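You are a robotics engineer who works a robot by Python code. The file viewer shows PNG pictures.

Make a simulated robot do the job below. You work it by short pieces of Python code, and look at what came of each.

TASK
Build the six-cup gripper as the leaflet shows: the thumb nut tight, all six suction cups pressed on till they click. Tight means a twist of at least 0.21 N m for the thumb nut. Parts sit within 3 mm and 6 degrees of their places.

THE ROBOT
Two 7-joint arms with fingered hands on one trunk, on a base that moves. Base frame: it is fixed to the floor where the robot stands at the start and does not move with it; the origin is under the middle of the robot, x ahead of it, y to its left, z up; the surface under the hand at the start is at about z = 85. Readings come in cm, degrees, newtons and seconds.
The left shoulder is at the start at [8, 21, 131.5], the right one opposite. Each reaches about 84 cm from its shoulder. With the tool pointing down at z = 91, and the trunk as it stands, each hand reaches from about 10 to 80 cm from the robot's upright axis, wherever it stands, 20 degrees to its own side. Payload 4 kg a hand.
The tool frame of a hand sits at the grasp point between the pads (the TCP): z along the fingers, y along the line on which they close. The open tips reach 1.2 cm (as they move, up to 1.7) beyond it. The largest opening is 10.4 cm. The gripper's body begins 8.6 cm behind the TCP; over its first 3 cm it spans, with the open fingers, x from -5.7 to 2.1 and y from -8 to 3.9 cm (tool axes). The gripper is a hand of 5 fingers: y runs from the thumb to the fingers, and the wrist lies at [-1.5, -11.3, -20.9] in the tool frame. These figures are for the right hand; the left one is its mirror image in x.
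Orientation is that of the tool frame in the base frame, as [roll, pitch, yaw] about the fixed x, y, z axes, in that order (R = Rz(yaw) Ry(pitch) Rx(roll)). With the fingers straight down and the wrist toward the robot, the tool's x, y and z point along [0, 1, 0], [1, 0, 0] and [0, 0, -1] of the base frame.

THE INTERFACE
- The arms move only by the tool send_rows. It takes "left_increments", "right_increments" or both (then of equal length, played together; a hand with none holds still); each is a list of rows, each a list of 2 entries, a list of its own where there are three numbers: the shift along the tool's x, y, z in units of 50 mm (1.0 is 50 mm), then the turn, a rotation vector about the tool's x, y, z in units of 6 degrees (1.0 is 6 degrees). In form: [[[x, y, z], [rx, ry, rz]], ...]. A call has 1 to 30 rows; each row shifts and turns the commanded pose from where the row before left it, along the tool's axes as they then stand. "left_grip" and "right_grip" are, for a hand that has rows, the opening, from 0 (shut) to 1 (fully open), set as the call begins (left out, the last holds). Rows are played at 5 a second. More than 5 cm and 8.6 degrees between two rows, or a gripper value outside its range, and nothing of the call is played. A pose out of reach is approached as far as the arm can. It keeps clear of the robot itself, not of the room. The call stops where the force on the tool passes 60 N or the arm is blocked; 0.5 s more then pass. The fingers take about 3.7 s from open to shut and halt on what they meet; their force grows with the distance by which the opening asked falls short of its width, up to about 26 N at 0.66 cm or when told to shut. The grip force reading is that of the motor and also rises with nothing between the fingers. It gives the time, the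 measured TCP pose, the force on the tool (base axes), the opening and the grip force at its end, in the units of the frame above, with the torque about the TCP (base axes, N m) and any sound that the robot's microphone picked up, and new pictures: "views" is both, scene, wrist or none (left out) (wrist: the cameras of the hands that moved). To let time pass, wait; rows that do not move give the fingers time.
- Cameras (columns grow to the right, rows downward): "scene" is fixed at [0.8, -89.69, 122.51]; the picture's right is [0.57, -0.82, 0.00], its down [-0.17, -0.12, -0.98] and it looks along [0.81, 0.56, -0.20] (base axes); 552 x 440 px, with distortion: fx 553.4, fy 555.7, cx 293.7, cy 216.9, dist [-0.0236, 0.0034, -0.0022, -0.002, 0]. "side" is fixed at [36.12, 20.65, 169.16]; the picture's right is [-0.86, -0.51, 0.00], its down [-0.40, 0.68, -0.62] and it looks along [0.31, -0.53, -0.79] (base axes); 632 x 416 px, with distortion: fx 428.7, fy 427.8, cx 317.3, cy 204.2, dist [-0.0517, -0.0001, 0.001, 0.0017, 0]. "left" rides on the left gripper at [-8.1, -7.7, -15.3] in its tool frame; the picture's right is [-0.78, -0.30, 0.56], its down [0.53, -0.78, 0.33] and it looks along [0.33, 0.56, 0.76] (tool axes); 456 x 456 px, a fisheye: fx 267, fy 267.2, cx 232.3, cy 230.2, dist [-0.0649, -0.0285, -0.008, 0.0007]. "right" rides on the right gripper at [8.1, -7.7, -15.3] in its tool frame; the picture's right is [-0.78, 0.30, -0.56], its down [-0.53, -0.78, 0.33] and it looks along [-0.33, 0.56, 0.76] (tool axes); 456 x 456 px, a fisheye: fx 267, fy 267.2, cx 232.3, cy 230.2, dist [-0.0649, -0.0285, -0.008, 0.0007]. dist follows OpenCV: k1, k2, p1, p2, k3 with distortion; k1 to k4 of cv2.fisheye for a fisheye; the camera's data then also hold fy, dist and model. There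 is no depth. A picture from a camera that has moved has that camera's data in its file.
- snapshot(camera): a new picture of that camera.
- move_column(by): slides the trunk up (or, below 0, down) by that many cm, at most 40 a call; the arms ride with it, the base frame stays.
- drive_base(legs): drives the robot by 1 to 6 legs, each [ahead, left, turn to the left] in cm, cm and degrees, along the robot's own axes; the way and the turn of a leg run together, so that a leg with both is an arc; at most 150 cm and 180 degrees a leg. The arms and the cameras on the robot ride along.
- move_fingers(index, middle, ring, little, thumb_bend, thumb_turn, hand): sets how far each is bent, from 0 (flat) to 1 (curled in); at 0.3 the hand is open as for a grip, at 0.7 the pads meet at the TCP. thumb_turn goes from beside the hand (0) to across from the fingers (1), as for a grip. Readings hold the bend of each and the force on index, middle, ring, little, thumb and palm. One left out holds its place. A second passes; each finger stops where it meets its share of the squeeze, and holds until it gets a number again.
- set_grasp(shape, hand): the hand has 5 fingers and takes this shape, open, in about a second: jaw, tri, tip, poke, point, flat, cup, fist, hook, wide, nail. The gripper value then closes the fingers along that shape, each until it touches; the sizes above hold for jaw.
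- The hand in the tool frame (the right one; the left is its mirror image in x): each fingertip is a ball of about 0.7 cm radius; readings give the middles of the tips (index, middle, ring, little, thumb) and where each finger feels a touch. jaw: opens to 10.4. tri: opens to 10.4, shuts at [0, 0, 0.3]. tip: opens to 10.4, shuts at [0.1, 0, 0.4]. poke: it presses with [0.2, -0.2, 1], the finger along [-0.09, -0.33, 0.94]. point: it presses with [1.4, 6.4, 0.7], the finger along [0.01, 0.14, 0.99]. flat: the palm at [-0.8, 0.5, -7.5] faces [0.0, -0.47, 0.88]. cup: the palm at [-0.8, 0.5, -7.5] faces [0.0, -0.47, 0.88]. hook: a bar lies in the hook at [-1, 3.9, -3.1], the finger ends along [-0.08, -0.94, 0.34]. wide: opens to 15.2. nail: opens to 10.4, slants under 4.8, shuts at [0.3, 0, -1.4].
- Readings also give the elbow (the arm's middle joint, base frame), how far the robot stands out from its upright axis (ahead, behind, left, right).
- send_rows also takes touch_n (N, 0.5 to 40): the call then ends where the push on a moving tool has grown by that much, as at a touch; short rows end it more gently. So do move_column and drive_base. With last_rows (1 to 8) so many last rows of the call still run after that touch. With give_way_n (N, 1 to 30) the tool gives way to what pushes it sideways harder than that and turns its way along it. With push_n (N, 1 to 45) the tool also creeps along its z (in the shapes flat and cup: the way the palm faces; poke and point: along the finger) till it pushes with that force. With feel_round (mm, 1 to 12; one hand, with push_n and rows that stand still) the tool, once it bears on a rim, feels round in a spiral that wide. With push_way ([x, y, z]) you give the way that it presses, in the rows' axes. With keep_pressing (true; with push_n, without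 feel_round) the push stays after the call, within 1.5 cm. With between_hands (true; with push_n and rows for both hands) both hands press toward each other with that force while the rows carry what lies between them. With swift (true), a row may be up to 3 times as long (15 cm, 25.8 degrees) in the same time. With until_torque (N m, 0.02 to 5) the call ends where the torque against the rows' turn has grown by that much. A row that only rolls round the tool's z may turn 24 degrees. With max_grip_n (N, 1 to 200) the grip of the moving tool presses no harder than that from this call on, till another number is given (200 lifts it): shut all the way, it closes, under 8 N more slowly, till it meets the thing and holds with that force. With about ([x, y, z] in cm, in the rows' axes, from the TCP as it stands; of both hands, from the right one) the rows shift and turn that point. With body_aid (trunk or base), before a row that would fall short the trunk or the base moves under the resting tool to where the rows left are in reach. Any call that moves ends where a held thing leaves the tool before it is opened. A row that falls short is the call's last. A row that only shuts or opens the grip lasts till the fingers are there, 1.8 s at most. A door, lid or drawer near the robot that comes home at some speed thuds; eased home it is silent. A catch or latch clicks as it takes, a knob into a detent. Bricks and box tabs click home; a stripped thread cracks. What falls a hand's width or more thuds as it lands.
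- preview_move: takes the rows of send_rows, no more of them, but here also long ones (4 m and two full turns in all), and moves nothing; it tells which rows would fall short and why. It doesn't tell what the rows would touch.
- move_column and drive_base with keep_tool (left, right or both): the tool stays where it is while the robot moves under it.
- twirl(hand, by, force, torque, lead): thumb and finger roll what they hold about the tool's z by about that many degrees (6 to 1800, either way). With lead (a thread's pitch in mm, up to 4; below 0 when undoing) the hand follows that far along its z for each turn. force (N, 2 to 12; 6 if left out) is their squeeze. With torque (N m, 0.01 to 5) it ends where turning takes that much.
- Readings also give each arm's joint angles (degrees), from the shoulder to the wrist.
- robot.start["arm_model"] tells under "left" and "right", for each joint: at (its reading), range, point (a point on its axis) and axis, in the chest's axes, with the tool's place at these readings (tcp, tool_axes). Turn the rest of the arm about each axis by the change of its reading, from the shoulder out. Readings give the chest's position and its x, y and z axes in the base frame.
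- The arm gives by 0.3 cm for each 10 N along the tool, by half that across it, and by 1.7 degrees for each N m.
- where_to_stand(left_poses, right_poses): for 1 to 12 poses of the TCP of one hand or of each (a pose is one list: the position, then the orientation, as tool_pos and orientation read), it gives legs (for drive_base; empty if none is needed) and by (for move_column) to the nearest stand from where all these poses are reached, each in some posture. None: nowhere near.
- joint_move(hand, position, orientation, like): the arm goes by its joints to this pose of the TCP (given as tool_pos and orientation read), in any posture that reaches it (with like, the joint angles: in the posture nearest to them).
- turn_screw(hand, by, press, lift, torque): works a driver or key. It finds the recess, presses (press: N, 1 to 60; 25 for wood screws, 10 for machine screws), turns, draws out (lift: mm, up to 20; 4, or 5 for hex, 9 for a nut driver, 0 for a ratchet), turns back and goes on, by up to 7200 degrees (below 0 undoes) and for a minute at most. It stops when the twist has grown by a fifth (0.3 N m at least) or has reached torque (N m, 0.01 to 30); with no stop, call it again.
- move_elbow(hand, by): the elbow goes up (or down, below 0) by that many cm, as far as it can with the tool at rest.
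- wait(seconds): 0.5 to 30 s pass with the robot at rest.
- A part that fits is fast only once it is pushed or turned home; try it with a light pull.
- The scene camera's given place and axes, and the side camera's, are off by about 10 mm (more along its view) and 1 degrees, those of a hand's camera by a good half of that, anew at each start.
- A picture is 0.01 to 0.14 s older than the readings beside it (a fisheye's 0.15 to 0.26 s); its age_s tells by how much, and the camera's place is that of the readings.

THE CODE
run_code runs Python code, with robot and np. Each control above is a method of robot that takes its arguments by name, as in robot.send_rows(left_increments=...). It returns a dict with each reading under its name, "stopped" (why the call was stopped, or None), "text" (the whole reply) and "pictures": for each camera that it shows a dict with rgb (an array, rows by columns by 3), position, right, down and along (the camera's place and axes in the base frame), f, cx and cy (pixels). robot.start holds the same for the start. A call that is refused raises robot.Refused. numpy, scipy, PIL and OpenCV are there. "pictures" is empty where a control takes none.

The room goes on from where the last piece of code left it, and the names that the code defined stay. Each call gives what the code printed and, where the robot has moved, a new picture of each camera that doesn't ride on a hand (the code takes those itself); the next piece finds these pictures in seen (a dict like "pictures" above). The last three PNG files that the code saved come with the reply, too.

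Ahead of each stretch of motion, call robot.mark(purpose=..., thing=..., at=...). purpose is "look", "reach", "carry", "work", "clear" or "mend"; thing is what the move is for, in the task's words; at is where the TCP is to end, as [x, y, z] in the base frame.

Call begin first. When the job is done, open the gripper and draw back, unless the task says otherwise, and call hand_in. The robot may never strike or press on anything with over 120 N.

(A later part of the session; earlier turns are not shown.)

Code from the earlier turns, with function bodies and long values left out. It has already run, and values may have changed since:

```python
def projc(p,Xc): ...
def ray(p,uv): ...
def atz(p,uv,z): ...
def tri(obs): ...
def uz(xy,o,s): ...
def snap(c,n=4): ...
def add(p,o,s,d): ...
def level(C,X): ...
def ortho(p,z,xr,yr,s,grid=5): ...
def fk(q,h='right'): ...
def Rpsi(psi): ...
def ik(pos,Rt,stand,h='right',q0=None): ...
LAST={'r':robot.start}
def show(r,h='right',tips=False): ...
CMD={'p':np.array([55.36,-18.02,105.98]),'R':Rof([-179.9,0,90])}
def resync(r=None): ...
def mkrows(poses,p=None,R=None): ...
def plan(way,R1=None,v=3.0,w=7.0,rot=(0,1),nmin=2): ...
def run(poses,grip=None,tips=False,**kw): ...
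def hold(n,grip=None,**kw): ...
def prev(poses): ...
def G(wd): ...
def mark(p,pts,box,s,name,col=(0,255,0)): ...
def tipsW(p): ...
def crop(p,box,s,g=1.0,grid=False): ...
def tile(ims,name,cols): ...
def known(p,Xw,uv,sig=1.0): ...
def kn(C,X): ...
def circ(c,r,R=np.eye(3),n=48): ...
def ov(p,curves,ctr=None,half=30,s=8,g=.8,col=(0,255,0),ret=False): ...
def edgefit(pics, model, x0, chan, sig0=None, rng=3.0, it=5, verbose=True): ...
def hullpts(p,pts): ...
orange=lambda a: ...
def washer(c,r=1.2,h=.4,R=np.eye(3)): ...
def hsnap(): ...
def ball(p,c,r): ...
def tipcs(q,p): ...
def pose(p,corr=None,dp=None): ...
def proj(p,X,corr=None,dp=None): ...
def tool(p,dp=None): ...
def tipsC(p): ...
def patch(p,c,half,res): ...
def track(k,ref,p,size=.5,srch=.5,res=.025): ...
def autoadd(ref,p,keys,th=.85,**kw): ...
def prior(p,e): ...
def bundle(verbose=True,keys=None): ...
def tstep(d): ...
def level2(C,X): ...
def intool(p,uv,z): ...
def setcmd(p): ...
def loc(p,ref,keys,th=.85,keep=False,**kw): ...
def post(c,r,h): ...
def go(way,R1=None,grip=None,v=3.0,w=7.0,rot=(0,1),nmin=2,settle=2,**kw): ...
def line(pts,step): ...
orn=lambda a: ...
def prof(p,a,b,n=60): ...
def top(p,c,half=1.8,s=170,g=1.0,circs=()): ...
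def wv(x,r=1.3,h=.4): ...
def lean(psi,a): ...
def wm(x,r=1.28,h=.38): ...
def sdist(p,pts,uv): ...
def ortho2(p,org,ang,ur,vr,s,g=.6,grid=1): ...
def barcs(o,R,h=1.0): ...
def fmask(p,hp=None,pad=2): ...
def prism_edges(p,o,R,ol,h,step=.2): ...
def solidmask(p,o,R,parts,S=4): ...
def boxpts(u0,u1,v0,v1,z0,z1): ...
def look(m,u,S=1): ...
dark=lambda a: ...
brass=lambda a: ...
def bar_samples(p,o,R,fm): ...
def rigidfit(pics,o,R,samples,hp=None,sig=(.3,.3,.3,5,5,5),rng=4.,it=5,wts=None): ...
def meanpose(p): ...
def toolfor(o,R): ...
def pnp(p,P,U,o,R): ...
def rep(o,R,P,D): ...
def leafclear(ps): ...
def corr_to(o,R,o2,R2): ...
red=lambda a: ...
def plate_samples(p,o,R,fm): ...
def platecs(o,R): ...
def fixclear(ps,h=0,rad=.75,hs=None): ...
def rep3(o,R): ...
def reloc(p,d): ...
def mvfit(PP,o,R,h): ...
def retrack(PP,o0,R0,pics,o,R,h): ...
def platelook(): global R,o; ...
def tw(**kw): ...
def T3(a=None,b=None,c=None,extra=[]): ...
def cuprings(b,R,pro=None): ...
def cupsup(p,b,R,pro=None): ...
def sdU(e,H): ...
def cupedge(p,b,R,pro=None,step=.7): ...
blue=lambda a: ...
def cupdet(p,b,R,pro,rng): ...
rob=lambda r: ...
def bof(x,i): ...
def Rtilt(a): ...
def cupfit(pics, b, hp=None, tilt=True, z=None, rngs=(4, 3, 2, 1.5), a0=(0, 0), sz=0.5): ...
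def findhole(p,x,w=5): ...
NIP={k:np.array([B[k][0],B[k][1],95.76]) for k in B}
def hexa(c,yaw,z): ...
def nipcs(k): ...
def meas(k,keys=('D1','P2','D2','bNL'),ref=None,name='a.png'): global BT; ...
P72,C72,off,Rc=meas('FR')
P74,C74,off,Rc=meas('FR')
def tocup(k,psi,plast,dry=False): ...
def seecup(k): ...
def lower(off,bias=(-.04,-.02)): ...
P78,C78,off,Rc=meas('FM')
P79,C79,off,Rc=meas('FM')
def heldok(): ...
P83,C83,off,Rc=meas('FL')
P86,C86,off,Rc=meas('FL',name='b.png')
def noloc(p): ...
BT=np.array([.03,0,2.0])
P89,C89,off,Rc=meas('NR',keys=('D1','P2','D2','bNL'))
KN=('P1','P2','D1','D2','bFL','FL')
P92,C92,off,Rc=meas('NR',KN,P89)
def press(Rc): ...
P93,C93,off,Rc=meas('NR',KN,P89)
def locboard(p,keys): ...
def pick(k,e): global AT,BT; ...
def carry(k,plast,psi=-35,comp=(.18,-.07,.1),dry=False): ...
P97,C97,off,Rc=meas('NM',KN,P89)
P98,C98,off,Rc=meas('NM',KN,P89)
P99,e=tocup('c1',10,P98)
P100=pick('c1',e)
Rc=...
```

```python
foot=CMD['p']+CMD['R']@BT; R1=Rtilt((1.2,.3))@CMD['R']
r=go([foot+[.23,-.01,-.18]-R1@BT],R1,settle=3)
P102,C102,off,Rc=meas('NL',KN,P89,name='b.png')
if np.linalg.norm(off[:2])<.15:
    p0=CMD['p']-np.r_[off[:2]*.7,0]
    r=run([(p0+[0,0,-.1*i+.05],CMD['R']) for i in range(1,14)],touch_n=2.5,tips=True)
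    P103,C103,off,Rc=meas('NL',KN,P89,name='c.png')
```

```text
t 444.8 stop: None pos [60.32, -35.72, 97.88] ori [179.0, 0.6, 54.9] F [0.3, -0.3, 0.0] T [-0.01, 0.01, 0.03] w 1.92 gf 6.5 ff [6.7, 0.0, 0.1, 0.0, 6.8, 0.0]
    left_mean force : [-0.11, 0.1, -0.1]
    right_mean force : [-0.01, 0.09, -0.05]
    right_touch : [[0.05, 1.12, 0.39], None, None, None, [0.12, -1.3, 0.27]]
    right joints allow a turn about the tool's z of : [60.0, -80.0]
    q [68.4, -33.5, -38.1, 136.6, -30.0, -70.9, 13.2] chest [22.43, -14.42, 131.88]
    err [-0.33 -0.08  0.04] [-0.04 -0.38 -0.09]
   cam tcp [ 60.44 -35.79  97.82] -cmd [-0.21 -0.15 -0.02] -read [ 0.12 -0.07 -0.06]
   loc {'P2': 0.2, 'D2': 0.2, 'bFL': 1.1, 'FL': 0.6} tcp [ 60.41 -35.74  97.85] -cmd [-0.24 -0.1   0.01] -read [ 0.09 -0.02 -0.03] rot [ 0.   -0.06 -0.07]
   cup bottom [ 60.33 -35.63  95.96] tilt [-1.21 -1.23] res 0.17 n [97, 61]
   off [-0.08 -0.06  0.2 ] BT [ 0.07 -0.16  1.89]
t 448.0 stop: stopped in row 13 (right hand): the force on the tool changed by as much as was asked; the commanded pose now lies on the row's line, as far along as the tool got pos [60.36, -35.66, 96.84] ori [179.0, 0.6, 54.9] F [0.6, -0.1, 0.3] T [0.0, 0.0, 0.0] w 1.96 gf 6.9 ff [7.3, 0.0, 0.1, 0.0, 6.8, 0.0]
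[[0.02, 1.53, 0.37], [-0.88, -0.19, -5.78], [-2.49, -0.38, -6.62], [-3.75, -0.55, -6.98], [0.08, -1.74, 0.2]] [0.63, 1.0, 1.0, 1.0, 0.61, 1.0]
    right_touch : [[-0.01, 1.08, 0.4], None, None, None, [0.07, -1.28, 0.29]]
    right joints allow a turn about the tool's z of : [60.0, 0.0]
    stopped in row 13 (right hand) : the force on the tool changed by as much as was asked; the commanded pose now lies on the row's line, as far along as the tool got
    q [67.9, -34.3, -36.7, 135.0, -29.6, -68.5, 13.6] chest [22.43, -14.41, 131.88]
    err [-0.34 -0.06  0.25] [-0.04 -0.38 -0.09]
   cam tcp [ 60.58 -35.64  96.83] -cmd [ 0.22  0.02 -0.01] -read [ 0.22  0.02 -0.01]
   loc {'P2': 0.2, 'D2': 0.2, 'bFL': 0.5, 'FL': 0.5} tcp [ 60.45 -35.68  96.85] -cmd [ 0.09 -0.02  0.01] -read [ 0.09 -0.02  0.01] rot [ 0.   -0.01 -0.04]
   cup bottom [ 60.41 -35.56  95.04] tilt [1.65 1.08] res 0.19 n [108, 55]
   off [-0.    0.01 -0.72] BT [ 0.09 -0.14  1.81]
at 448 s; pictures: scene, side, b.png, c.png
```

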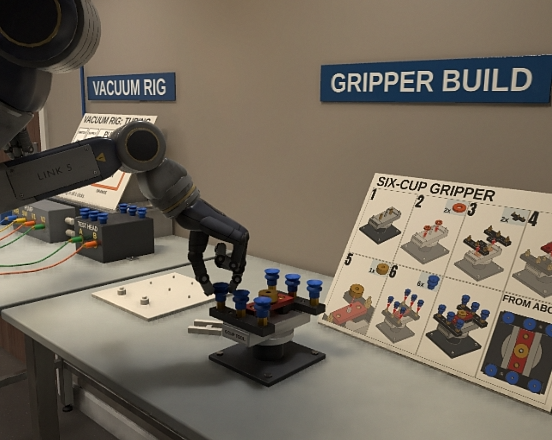

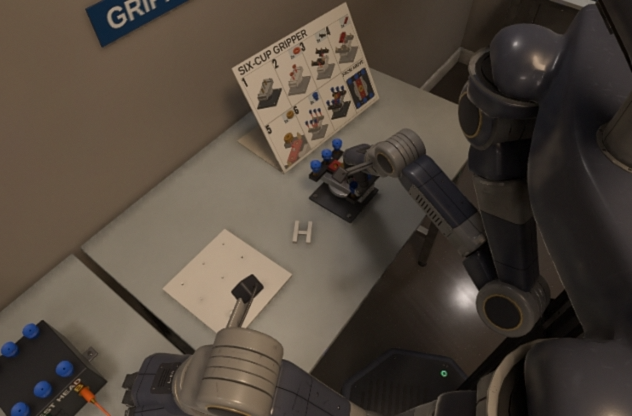

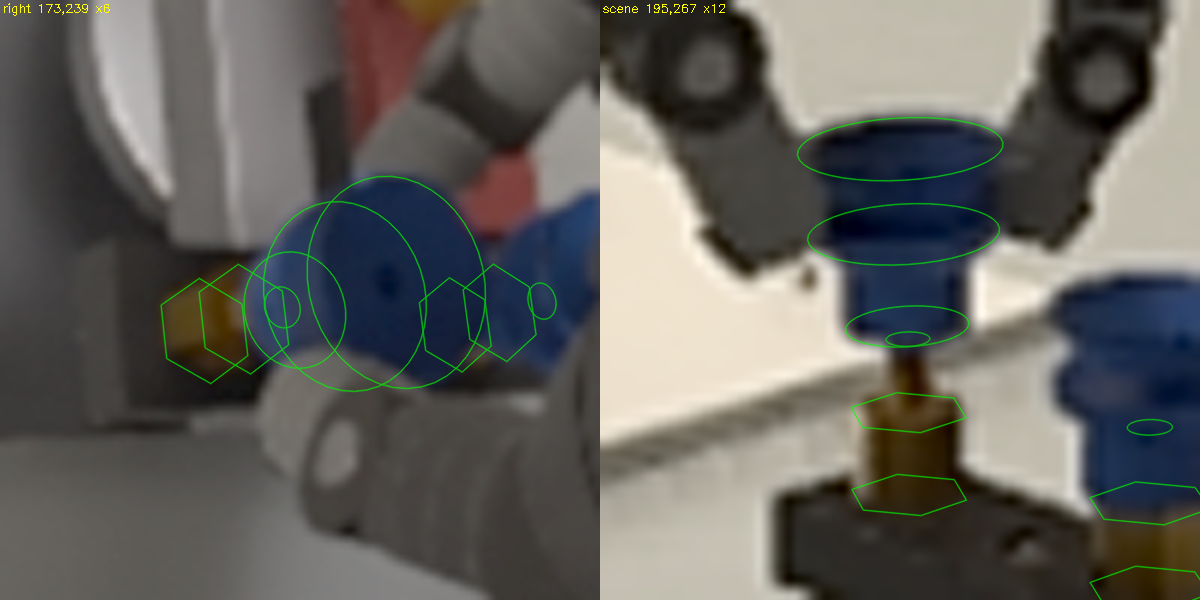

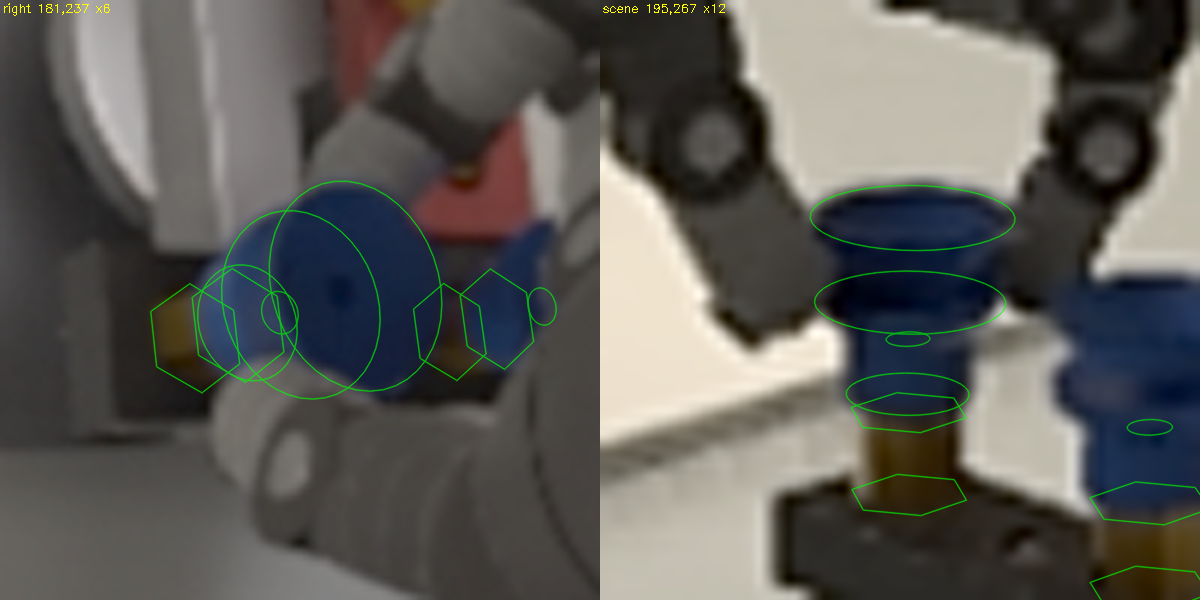

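```python
r=press(Rc)
P104,C104,off,Rc=meas('NL',KN,P89)
p0=CMD['p'].copy()
ps=plan([p0+[0,0,2.6],p0+[1.5,3,5.5],[65,-22,106]],-15,v=2.6,rot=(.25,1)); print(len(ps),fixclear(ps,1.5,1.25)); prev(ps)
```

```text
t 450.2 stop: None pos [60.39, -35.52, 96.78] ori [178.5, 0.4, 54.9] F [2.0, 2.1, 12.8] T [0.06, 0.02, -0.03] w 1.73 gf 17.0 ff [18.3, 0.0, 0.0, 0.0, 17.2, 0.0]
[[0.02, 1.53, 0.37], [-0.88, -0.19, -5.78], [-2.49, -0.38, -6.62], [-3.76, -0.51, -7.07], [-0.04, -1.71, 0.29]] [0.63, 1.0, 1.0, 1.0, 0.62, 1.0]
    right_touch : [[0.0, 1.08, 0.39], None, None, None, [0.0, -1.12, 0.24]]
    right joints allow a turn about the tool's z of : [60.0, 0.0]
    heard : snap
    q [67.5, -34.9, -35.8, 134.6, -29.3, -66.9, 13.7] chest [22.34, -14.41, 131.79]
    err [0.04 0.12 0.75] [-0.12 -0.52  0.  ]
t 451.5 stop: None pos [60.46, -35.7, 96.81] ori [179.1, 0.7, 54.9] F [2.0, 0.3, -1.7] T [0.0, 0.01, -0.01] w 1.7 gf 7.7 ff [8.5, 0.0, 0.0, 0.0, 7.8, 0.0]
    left_mean force : [-0.15, 0.54, -0.04]
    right_mean force : [1.19, 0.22, -0.74]
    right_touch : [[-0.03, 1.09, 0.39], None, None, None, [0.11, -1.25, 0.34]]
    right joints allow a turn about the tool's z of : [60.0, 0.0]
    q [67.7, -34.2, -36.5, 135.0, -29.5, -68.5, 13.7] chest [22.43, -14.53, 131.83]
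    err [ 0.11 -0.06 -0.13] [-0.02  0.14 -0.  ]
   cam tcp [ 60.56 -35.66  96.8 ] -cmd [ 0.21 -0.02 -0.14] -read [ 0.1   0.04 -0.01]
   loc {'P2': 0.2, 'D2': 0.2, 'bFL': 0.6, 'FL': 0.5} tcp [ 60.44 -35.65  96.83] -cmd [ 0.09 -0.01 -0.11] -read [-0.02  0.05  0.02] rot [-0.01 -0.   -0.02]
   cup bottom [ 60.42 -35.54  94.93] tilt [3.4  2.63] res 0.14 n [109, 63]
   off [ 0.01  0.03 -0.83] BT [ 0.1  -0.11  1.91]
11 [ 0.9  1.2  2.   3.4  5.2  7.1  9.2 11.2 12.8 14.  14.6]
every row is in reach
right fingertips at the last pose, as now bent (base frame): [[66.6, -22.5, 105.5], [64.6, -22.9, 111.8], [64.0, -24.4, 112.6], [63.6, -25.5, 113.1], [63.3, -21.5, 105.7]]
at 452 s; pictures: scene, side, a.png
```

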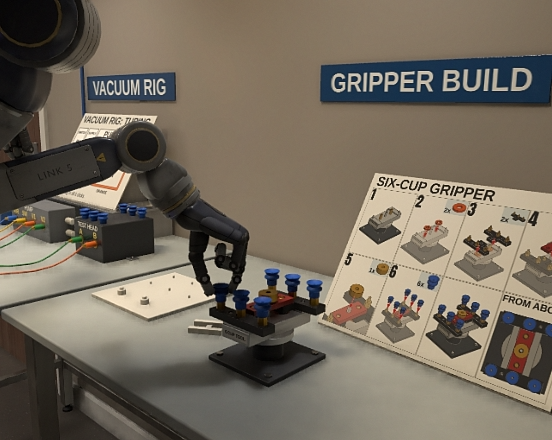

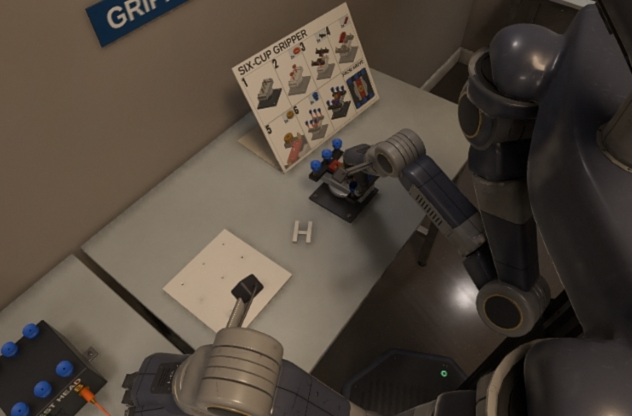

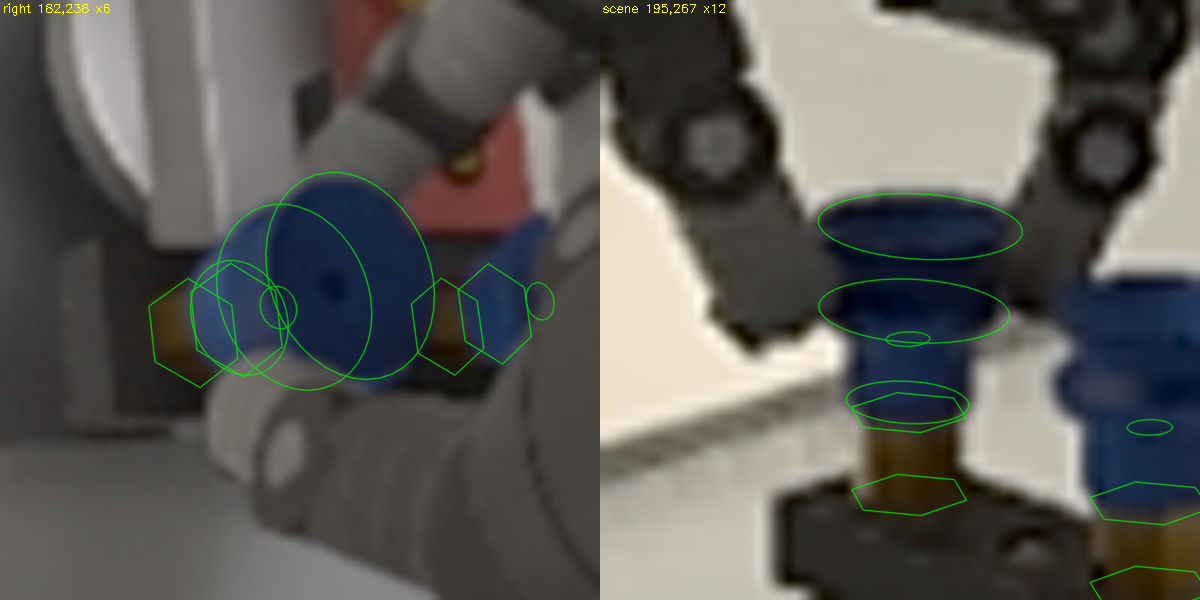

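```python
r=go([CMD['p']+[0,0,.14]],v=.2,settle=2)
P105,C105,off,Rc=meas('NL',KN,P89)
p0=CMD['p'].copy(); end=[64,-50,110]
ps=plan([p0+[0,0,2.8],p0+[.6,-2,6.5],end],-30,v=2.6,rot=(.25,1)); print(len(ps),fixclear(ps,1.5,1.25),leafclear(ps).min())
txt=robot.preview_move(right_increments=mkrows(ps))['text']; print(txt)
if r['right_mean force'][2]<-1.4 and off[2]<-.77 and txt.startswith('every row'):
    robot.mark(purpose='clear',thing='six-cup gripper',at=end)
    hold(1,G(3.6)); run(ps[:3]); r=run(ps[3:]+[ps[-1]]*2,1.0)
    PF=hsnap(); PF['rgb']=snap('right',12)['rgb']; CF=snap('scene',30); SF=snap('side',20)
    tile([crop(PF,(0,100,330,456),3,.7)],'a.png',1)
    tile([crop(CF,(195,255,340,395),7,.7)],'b.png',1)
```

```text
t 452.4 stop: None pos [60.49, -35.7, 96.85] ori [179.1, 0.7, 54.9] F [-0.1, 0.6, -3.6] T [0.0, 0.0, -0.01] w 1.7 gf 8.4 ff [7.5, 0.1, 0.1, 0.0, 7.5, 0.0]
    left_mean force : [-0.31, 0.09, -0.33]
    right_mean force : [0.66, 0.67, -4.03]
    right_touch : [[-0.03, 1.08, 0.39], None, None, None, [0.07, -1.4, 0.29]]
    right joints allow a turn about the tool's z of : [60.0, -10.0]
    q [67.7, -34.1, -36.7, 135.1, -29.6, -68.7, 13.7] chest [22.44, -14.55, 131.84]
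    err [ 0.14 -0.06 -0.23] [-0.02  0.14 -0.  ]
   cam tcp [ 60.59 -35.65  96.84] -cmd [ 0.24 -0.01 -0.24] -read [ 0.1   0.05 -0.01]
   loc {'P2': 0.2, 'D2': 0.3, 'bFL': 0.6, 'FL': 0.7} tcp [ 60.44 -35.66  96.89] -cmd [ 0.1  -0.02 -0.19] -read [-0.05  0.04  0.04] rot [ 0.   -0.01 -0.06]
   cup bottom [ 60.42 -35.55  94.94] tilt [1.36 3.2 ] res 0.18 n [112, 56]
   off [ 0.01  0.02 -0.82] BT [ 0.1  -0.12  1.95]
12 [ 0.9  1.2  2.1  3.4  4.8  6.2  7.4  8.8  9.4 10.1 10.7 11.1] 22.1
every row is in reach
right fingertips at the last pose, as now bent (base frame): [[65.4, -50.8, 109.5], [63.5, -50.8, 115.7], [62.6, -52.1, 116.5], [61.9, -53.1, 117.0], [62.6, -49.2, 109.6]]
t 453.9 stop: None pos [60.51, -35.68, 97.05] ori [179.0, 0.7, 54.9] F [-0.1, -0.3, -0.8] T [-0.01, 0.0, 0.0] w 3.57 gf 0.0 ff [0.1, 0.1, 0.0, 0.0, 0.1, 0.0]
    left_mean force : [0.01, -0.17, 0.11]
    right_mean force : [-0.03, 0.16, -1.12]
    right joints allow a turn about the tool's z of : [60.0, -10.0]
    q [67.8, -34.0, -36.9, 135.2, -29.7, -68.9, 13.8] chest [22.4, -14.55, 131.84]
    err [ 0.16 -0.04 -0.03] [-0.08  0.06  0.  ]
t 454.9 stop: None pos [60.53, -35.96, 100.85] ori [179.0, 0.7, 54.9] F [-0.4, -0.4, 0.1] T [-0.04, 0.03, 0.01] w 3.53 gf 0.0 ff [0.0, 0.0, 0.0, 0.0, 0.1, 0.1]
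    right joints allow a turn about the tool's z of : [50.0, -80.0]
    q [69.7, -27.1, -43.6, 140.3, -30.9, -81.5, 13.5] chest [22.42, -14.57, 131.84]
    err [ 0.13 -0.16  0.09] [-0.08  0.06  0.  ]
t 457.6 stop: None pos [64.11, -50.29, 109.82] ori [-179.7, -0.1, 60.0] F [0.3, 0.4, -0.7] T [0.02, -0.02, -0.03] w 9.19 gf 0.0 ff [0.0, 0.0, 0.1, 0.1, 0.0, 0.0]
    left_mean force : [-0.01, 0.03, 0.02]
    right_mean force : [0.14, 0.24, 0.1]
    right joints allow a turn about the tool's z of : [10.0, -220.0]
    q [89.4, 26.1, -31.7, 129.8, 18.4, -113.4, 7.4] chest [22.42, -14.54, 131.83]
    err [ 0.11 -0.29 -0.18] [0.24 0.21 0.  ]
   cam tcp [ 64.29 -50.16 109.68] -cmd [ 0.29 -0.16 -0.32] -read [ 0.18  0.13 -0.14]
at 480 s; pictures: scene, side, a.png, b.png
```

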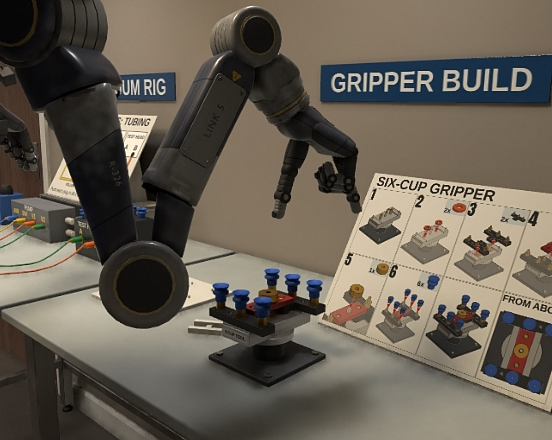

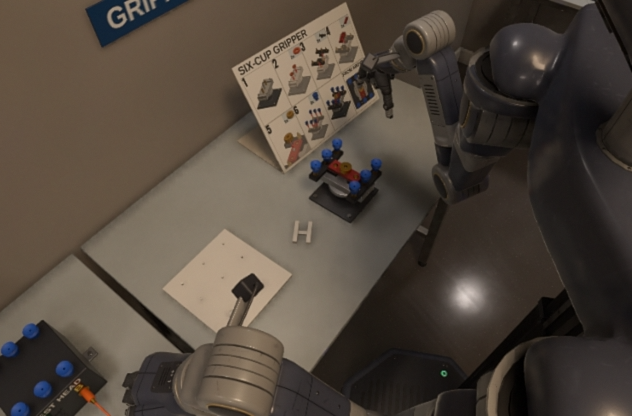

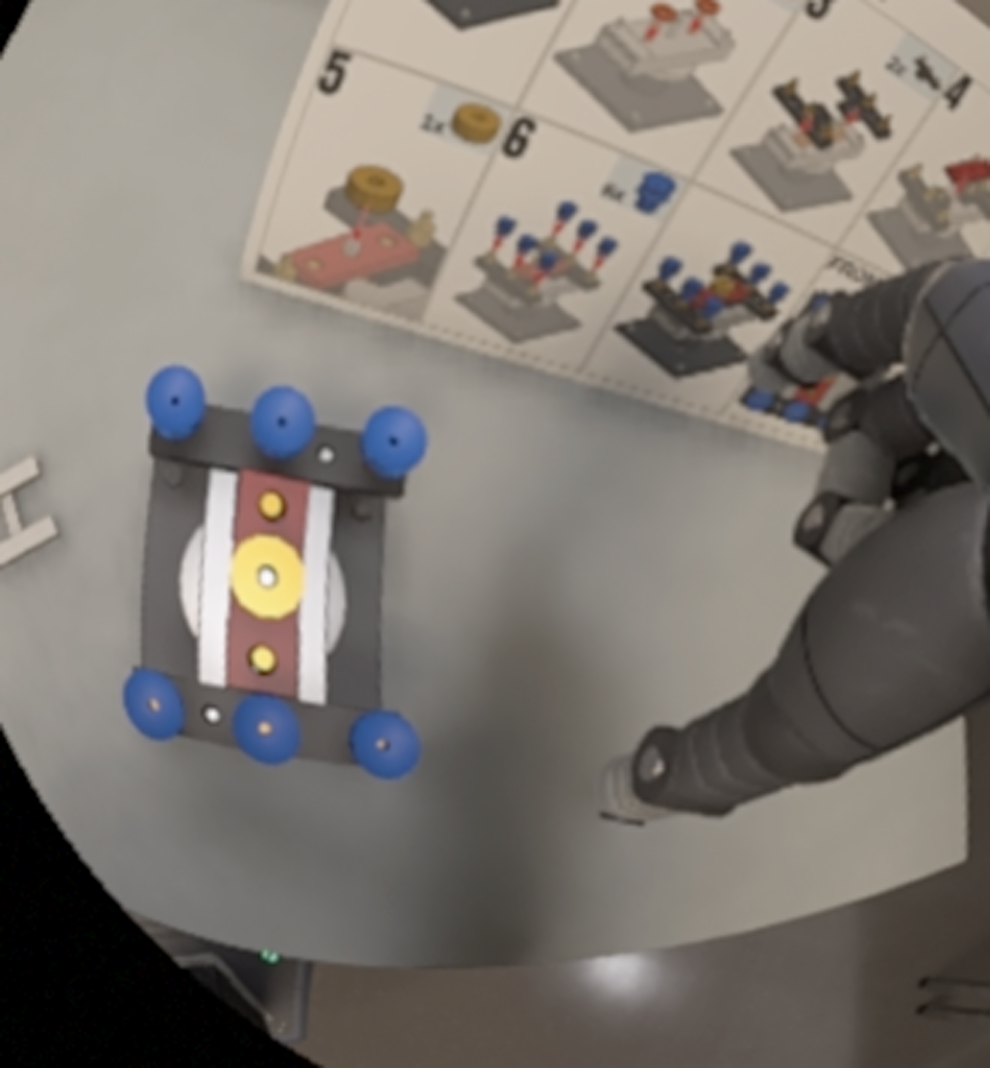

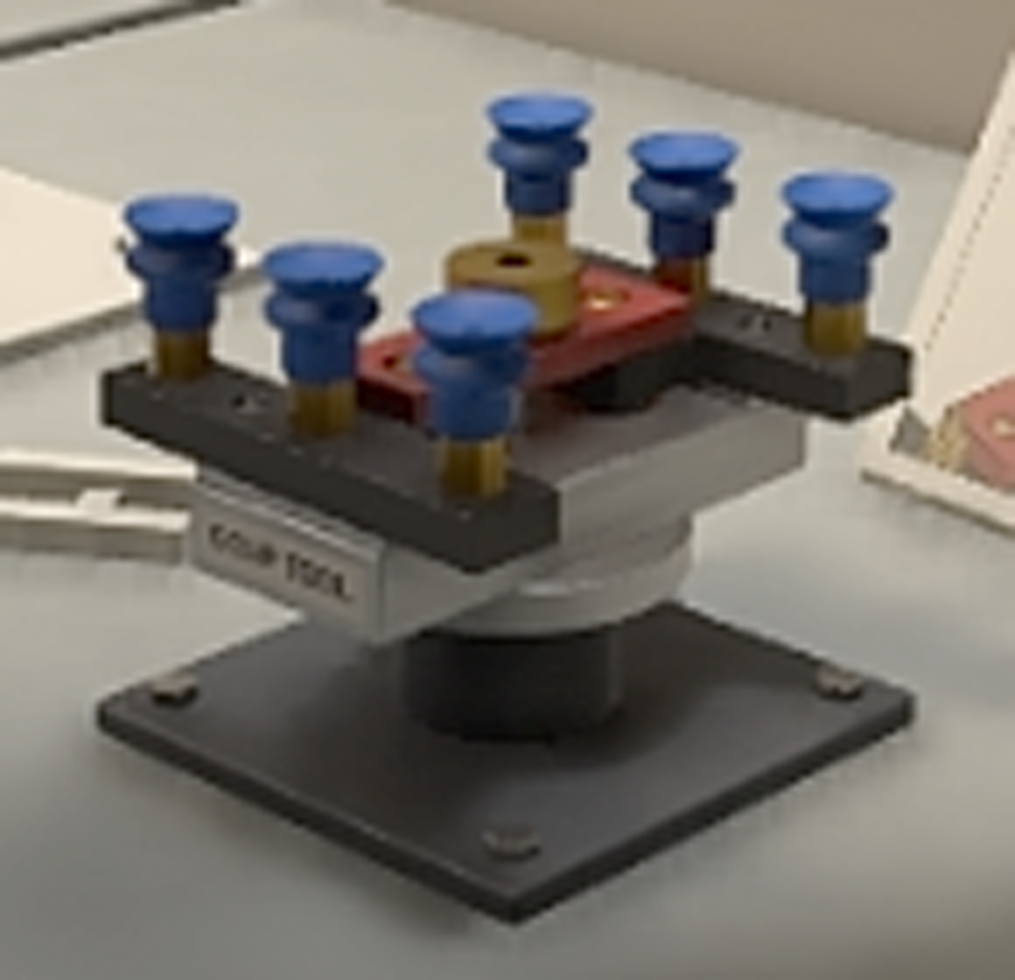

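```python
loc(PF,P89,list(KN),th=.75)
for k in NIP:
    print(k,end=''); b,Rc=cupfit([PF,CF],NIP[k]-[0,0,.84],hp=PF,rngs=(2,1.5)); print('      off',b-NIP[k])
s0=robot.start['pictures']
tile([s0['side']['rgb'],SF['rgb'],s0['scene']['rgb'],CF['rgb']],'a.png',2)
```

```text
loc {'P1': 0.3, 'P2': 0.5, 'D1': 0.2, 'D2': 0.2, 'bFL': 0.2} tcp [ 64.22 -50.16 109.78] -cmd [ 0.22 -0.16 -0.22] -read [ 0.11  0.13 -0.04] rot [-0.04 -0.05  0.05]
NL   cup bottom [ 60.42 -35.56  94.96] tilt [0.59 1.53] res 0.09 n [145, 98]
      off [ 0.01  0.01 -0.8 ]
NM   cup bottom [ 59.89 -39.96  94.97] tilt [0.68 0.61] res 0.1 n [103, 100]
      off [ 0.03  0.02 -0.79]
NR   cup bottom [ 59.29 -44.45  95.04] tilt [-2.36  0.94] res 0.12 n [147, 104]
      off [-0.01 -0.02 -0.72]
FL   cup bottom [ 71.51 -36.7   94.87] tilt [ 3.63 -3.09] res 0.12 n [145, 92]
      off [ 0.09  0.08 -0.89]
FM   cup bottom [ 71.15 -41.2   94.9 ] tilt [ 1.29 -4.99] res 0.11 n [146, 94]
      off [ 0.07  0.03 -0.86]
FR   cup bottom [ 70.5  -45.7   94.98] tilt [-0.94  0.38] res 0.15 n [148, 95]
      off [-0.15 -0.05 -0.78]
at 480 s; pictures: a.png
```

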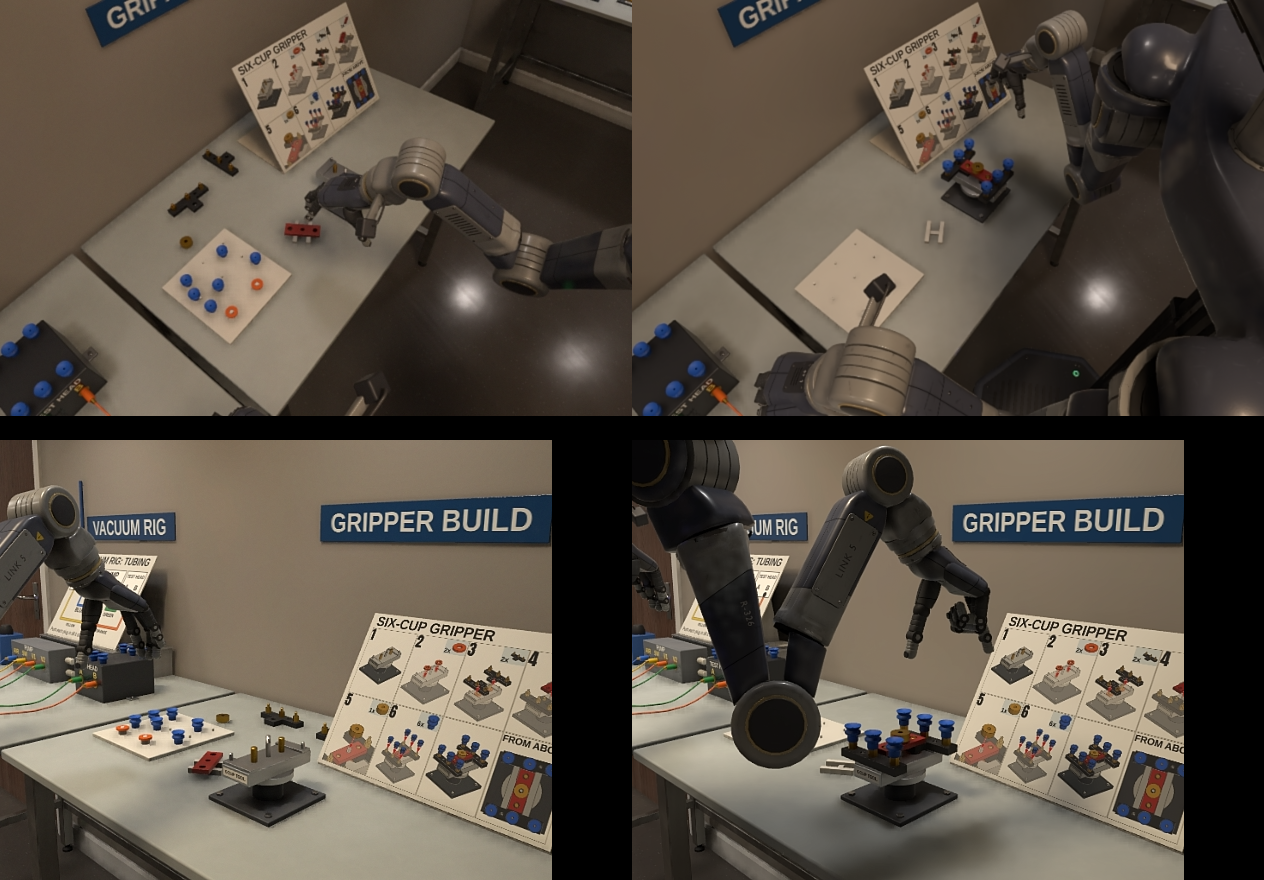

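```python
ims=[]
for k,trip in dict(NR=(C92,C93,CF),NM=(C97,C98,CF),NL=(C103,C105,CF),FR=(C72,C74,CF),FM=(C78,C79,CF),FL=(C83,C86,CF)).items():
    u=np.round(proj(CF,NIP[k]-[0,0,.85])[0]).astype(int); o=[]
    for c in trip:
        a=c['rgb'][u[1]-4:u[1]+7,u[0]-2:u[0]+3].astype(float).mean(1); v=(a[:,2]-a[:,0])/a.sum(1); hi,lo=v[:3].mean(),v.min()
        j=np.argmax(v<(hi+lo)/2); o.append(round(j-1+(v[j-1]-(hi+lo)/2)/(v[j-1]-v[j]),2))
        ims.append(ov(c,[circ(NIP[k]-[0,0,.83],.76),circ(NIP[k]+[0,0,1.47],1.26)],NIP[k],14,8,.6))
    print(k,o)
tile(ims,'a.png',6)
```

```text
NR [np.float64(4.63), np.float64(5.53), np.float64(5.58)]
NM [np.float64(4.71), np.float64(5.53), np.float64(5.55)]
NL [np.float64(5.41), np.float64(5.97), np.float64(5.99)]
FR [np.float64(5.35), np.float64(5.78), np.float64(5.88)]
FM [np.float64(4.79), np.float64(5.53), np.float64(5.66)]
FL [np.float64(4.33), np.float64(4.85), np.float64(4.98)]
at 480 s; pictures: a.png
```

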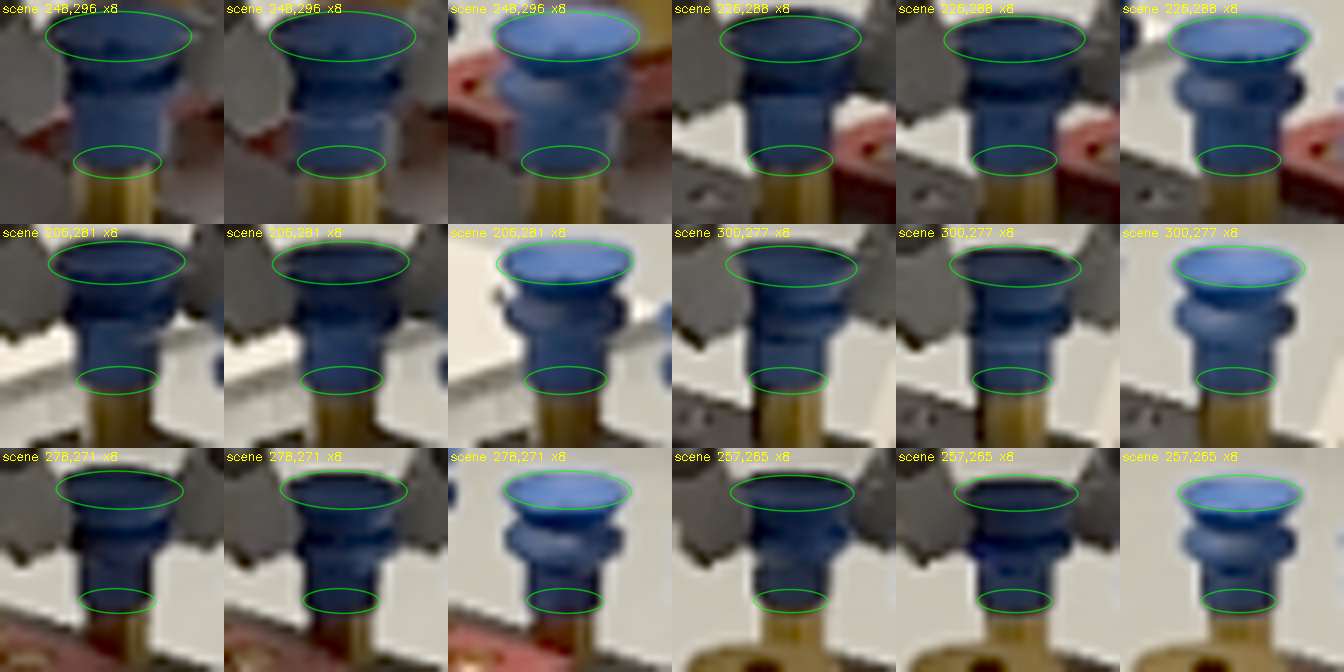

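Request:
hand_in()

```text
Handed in.
```

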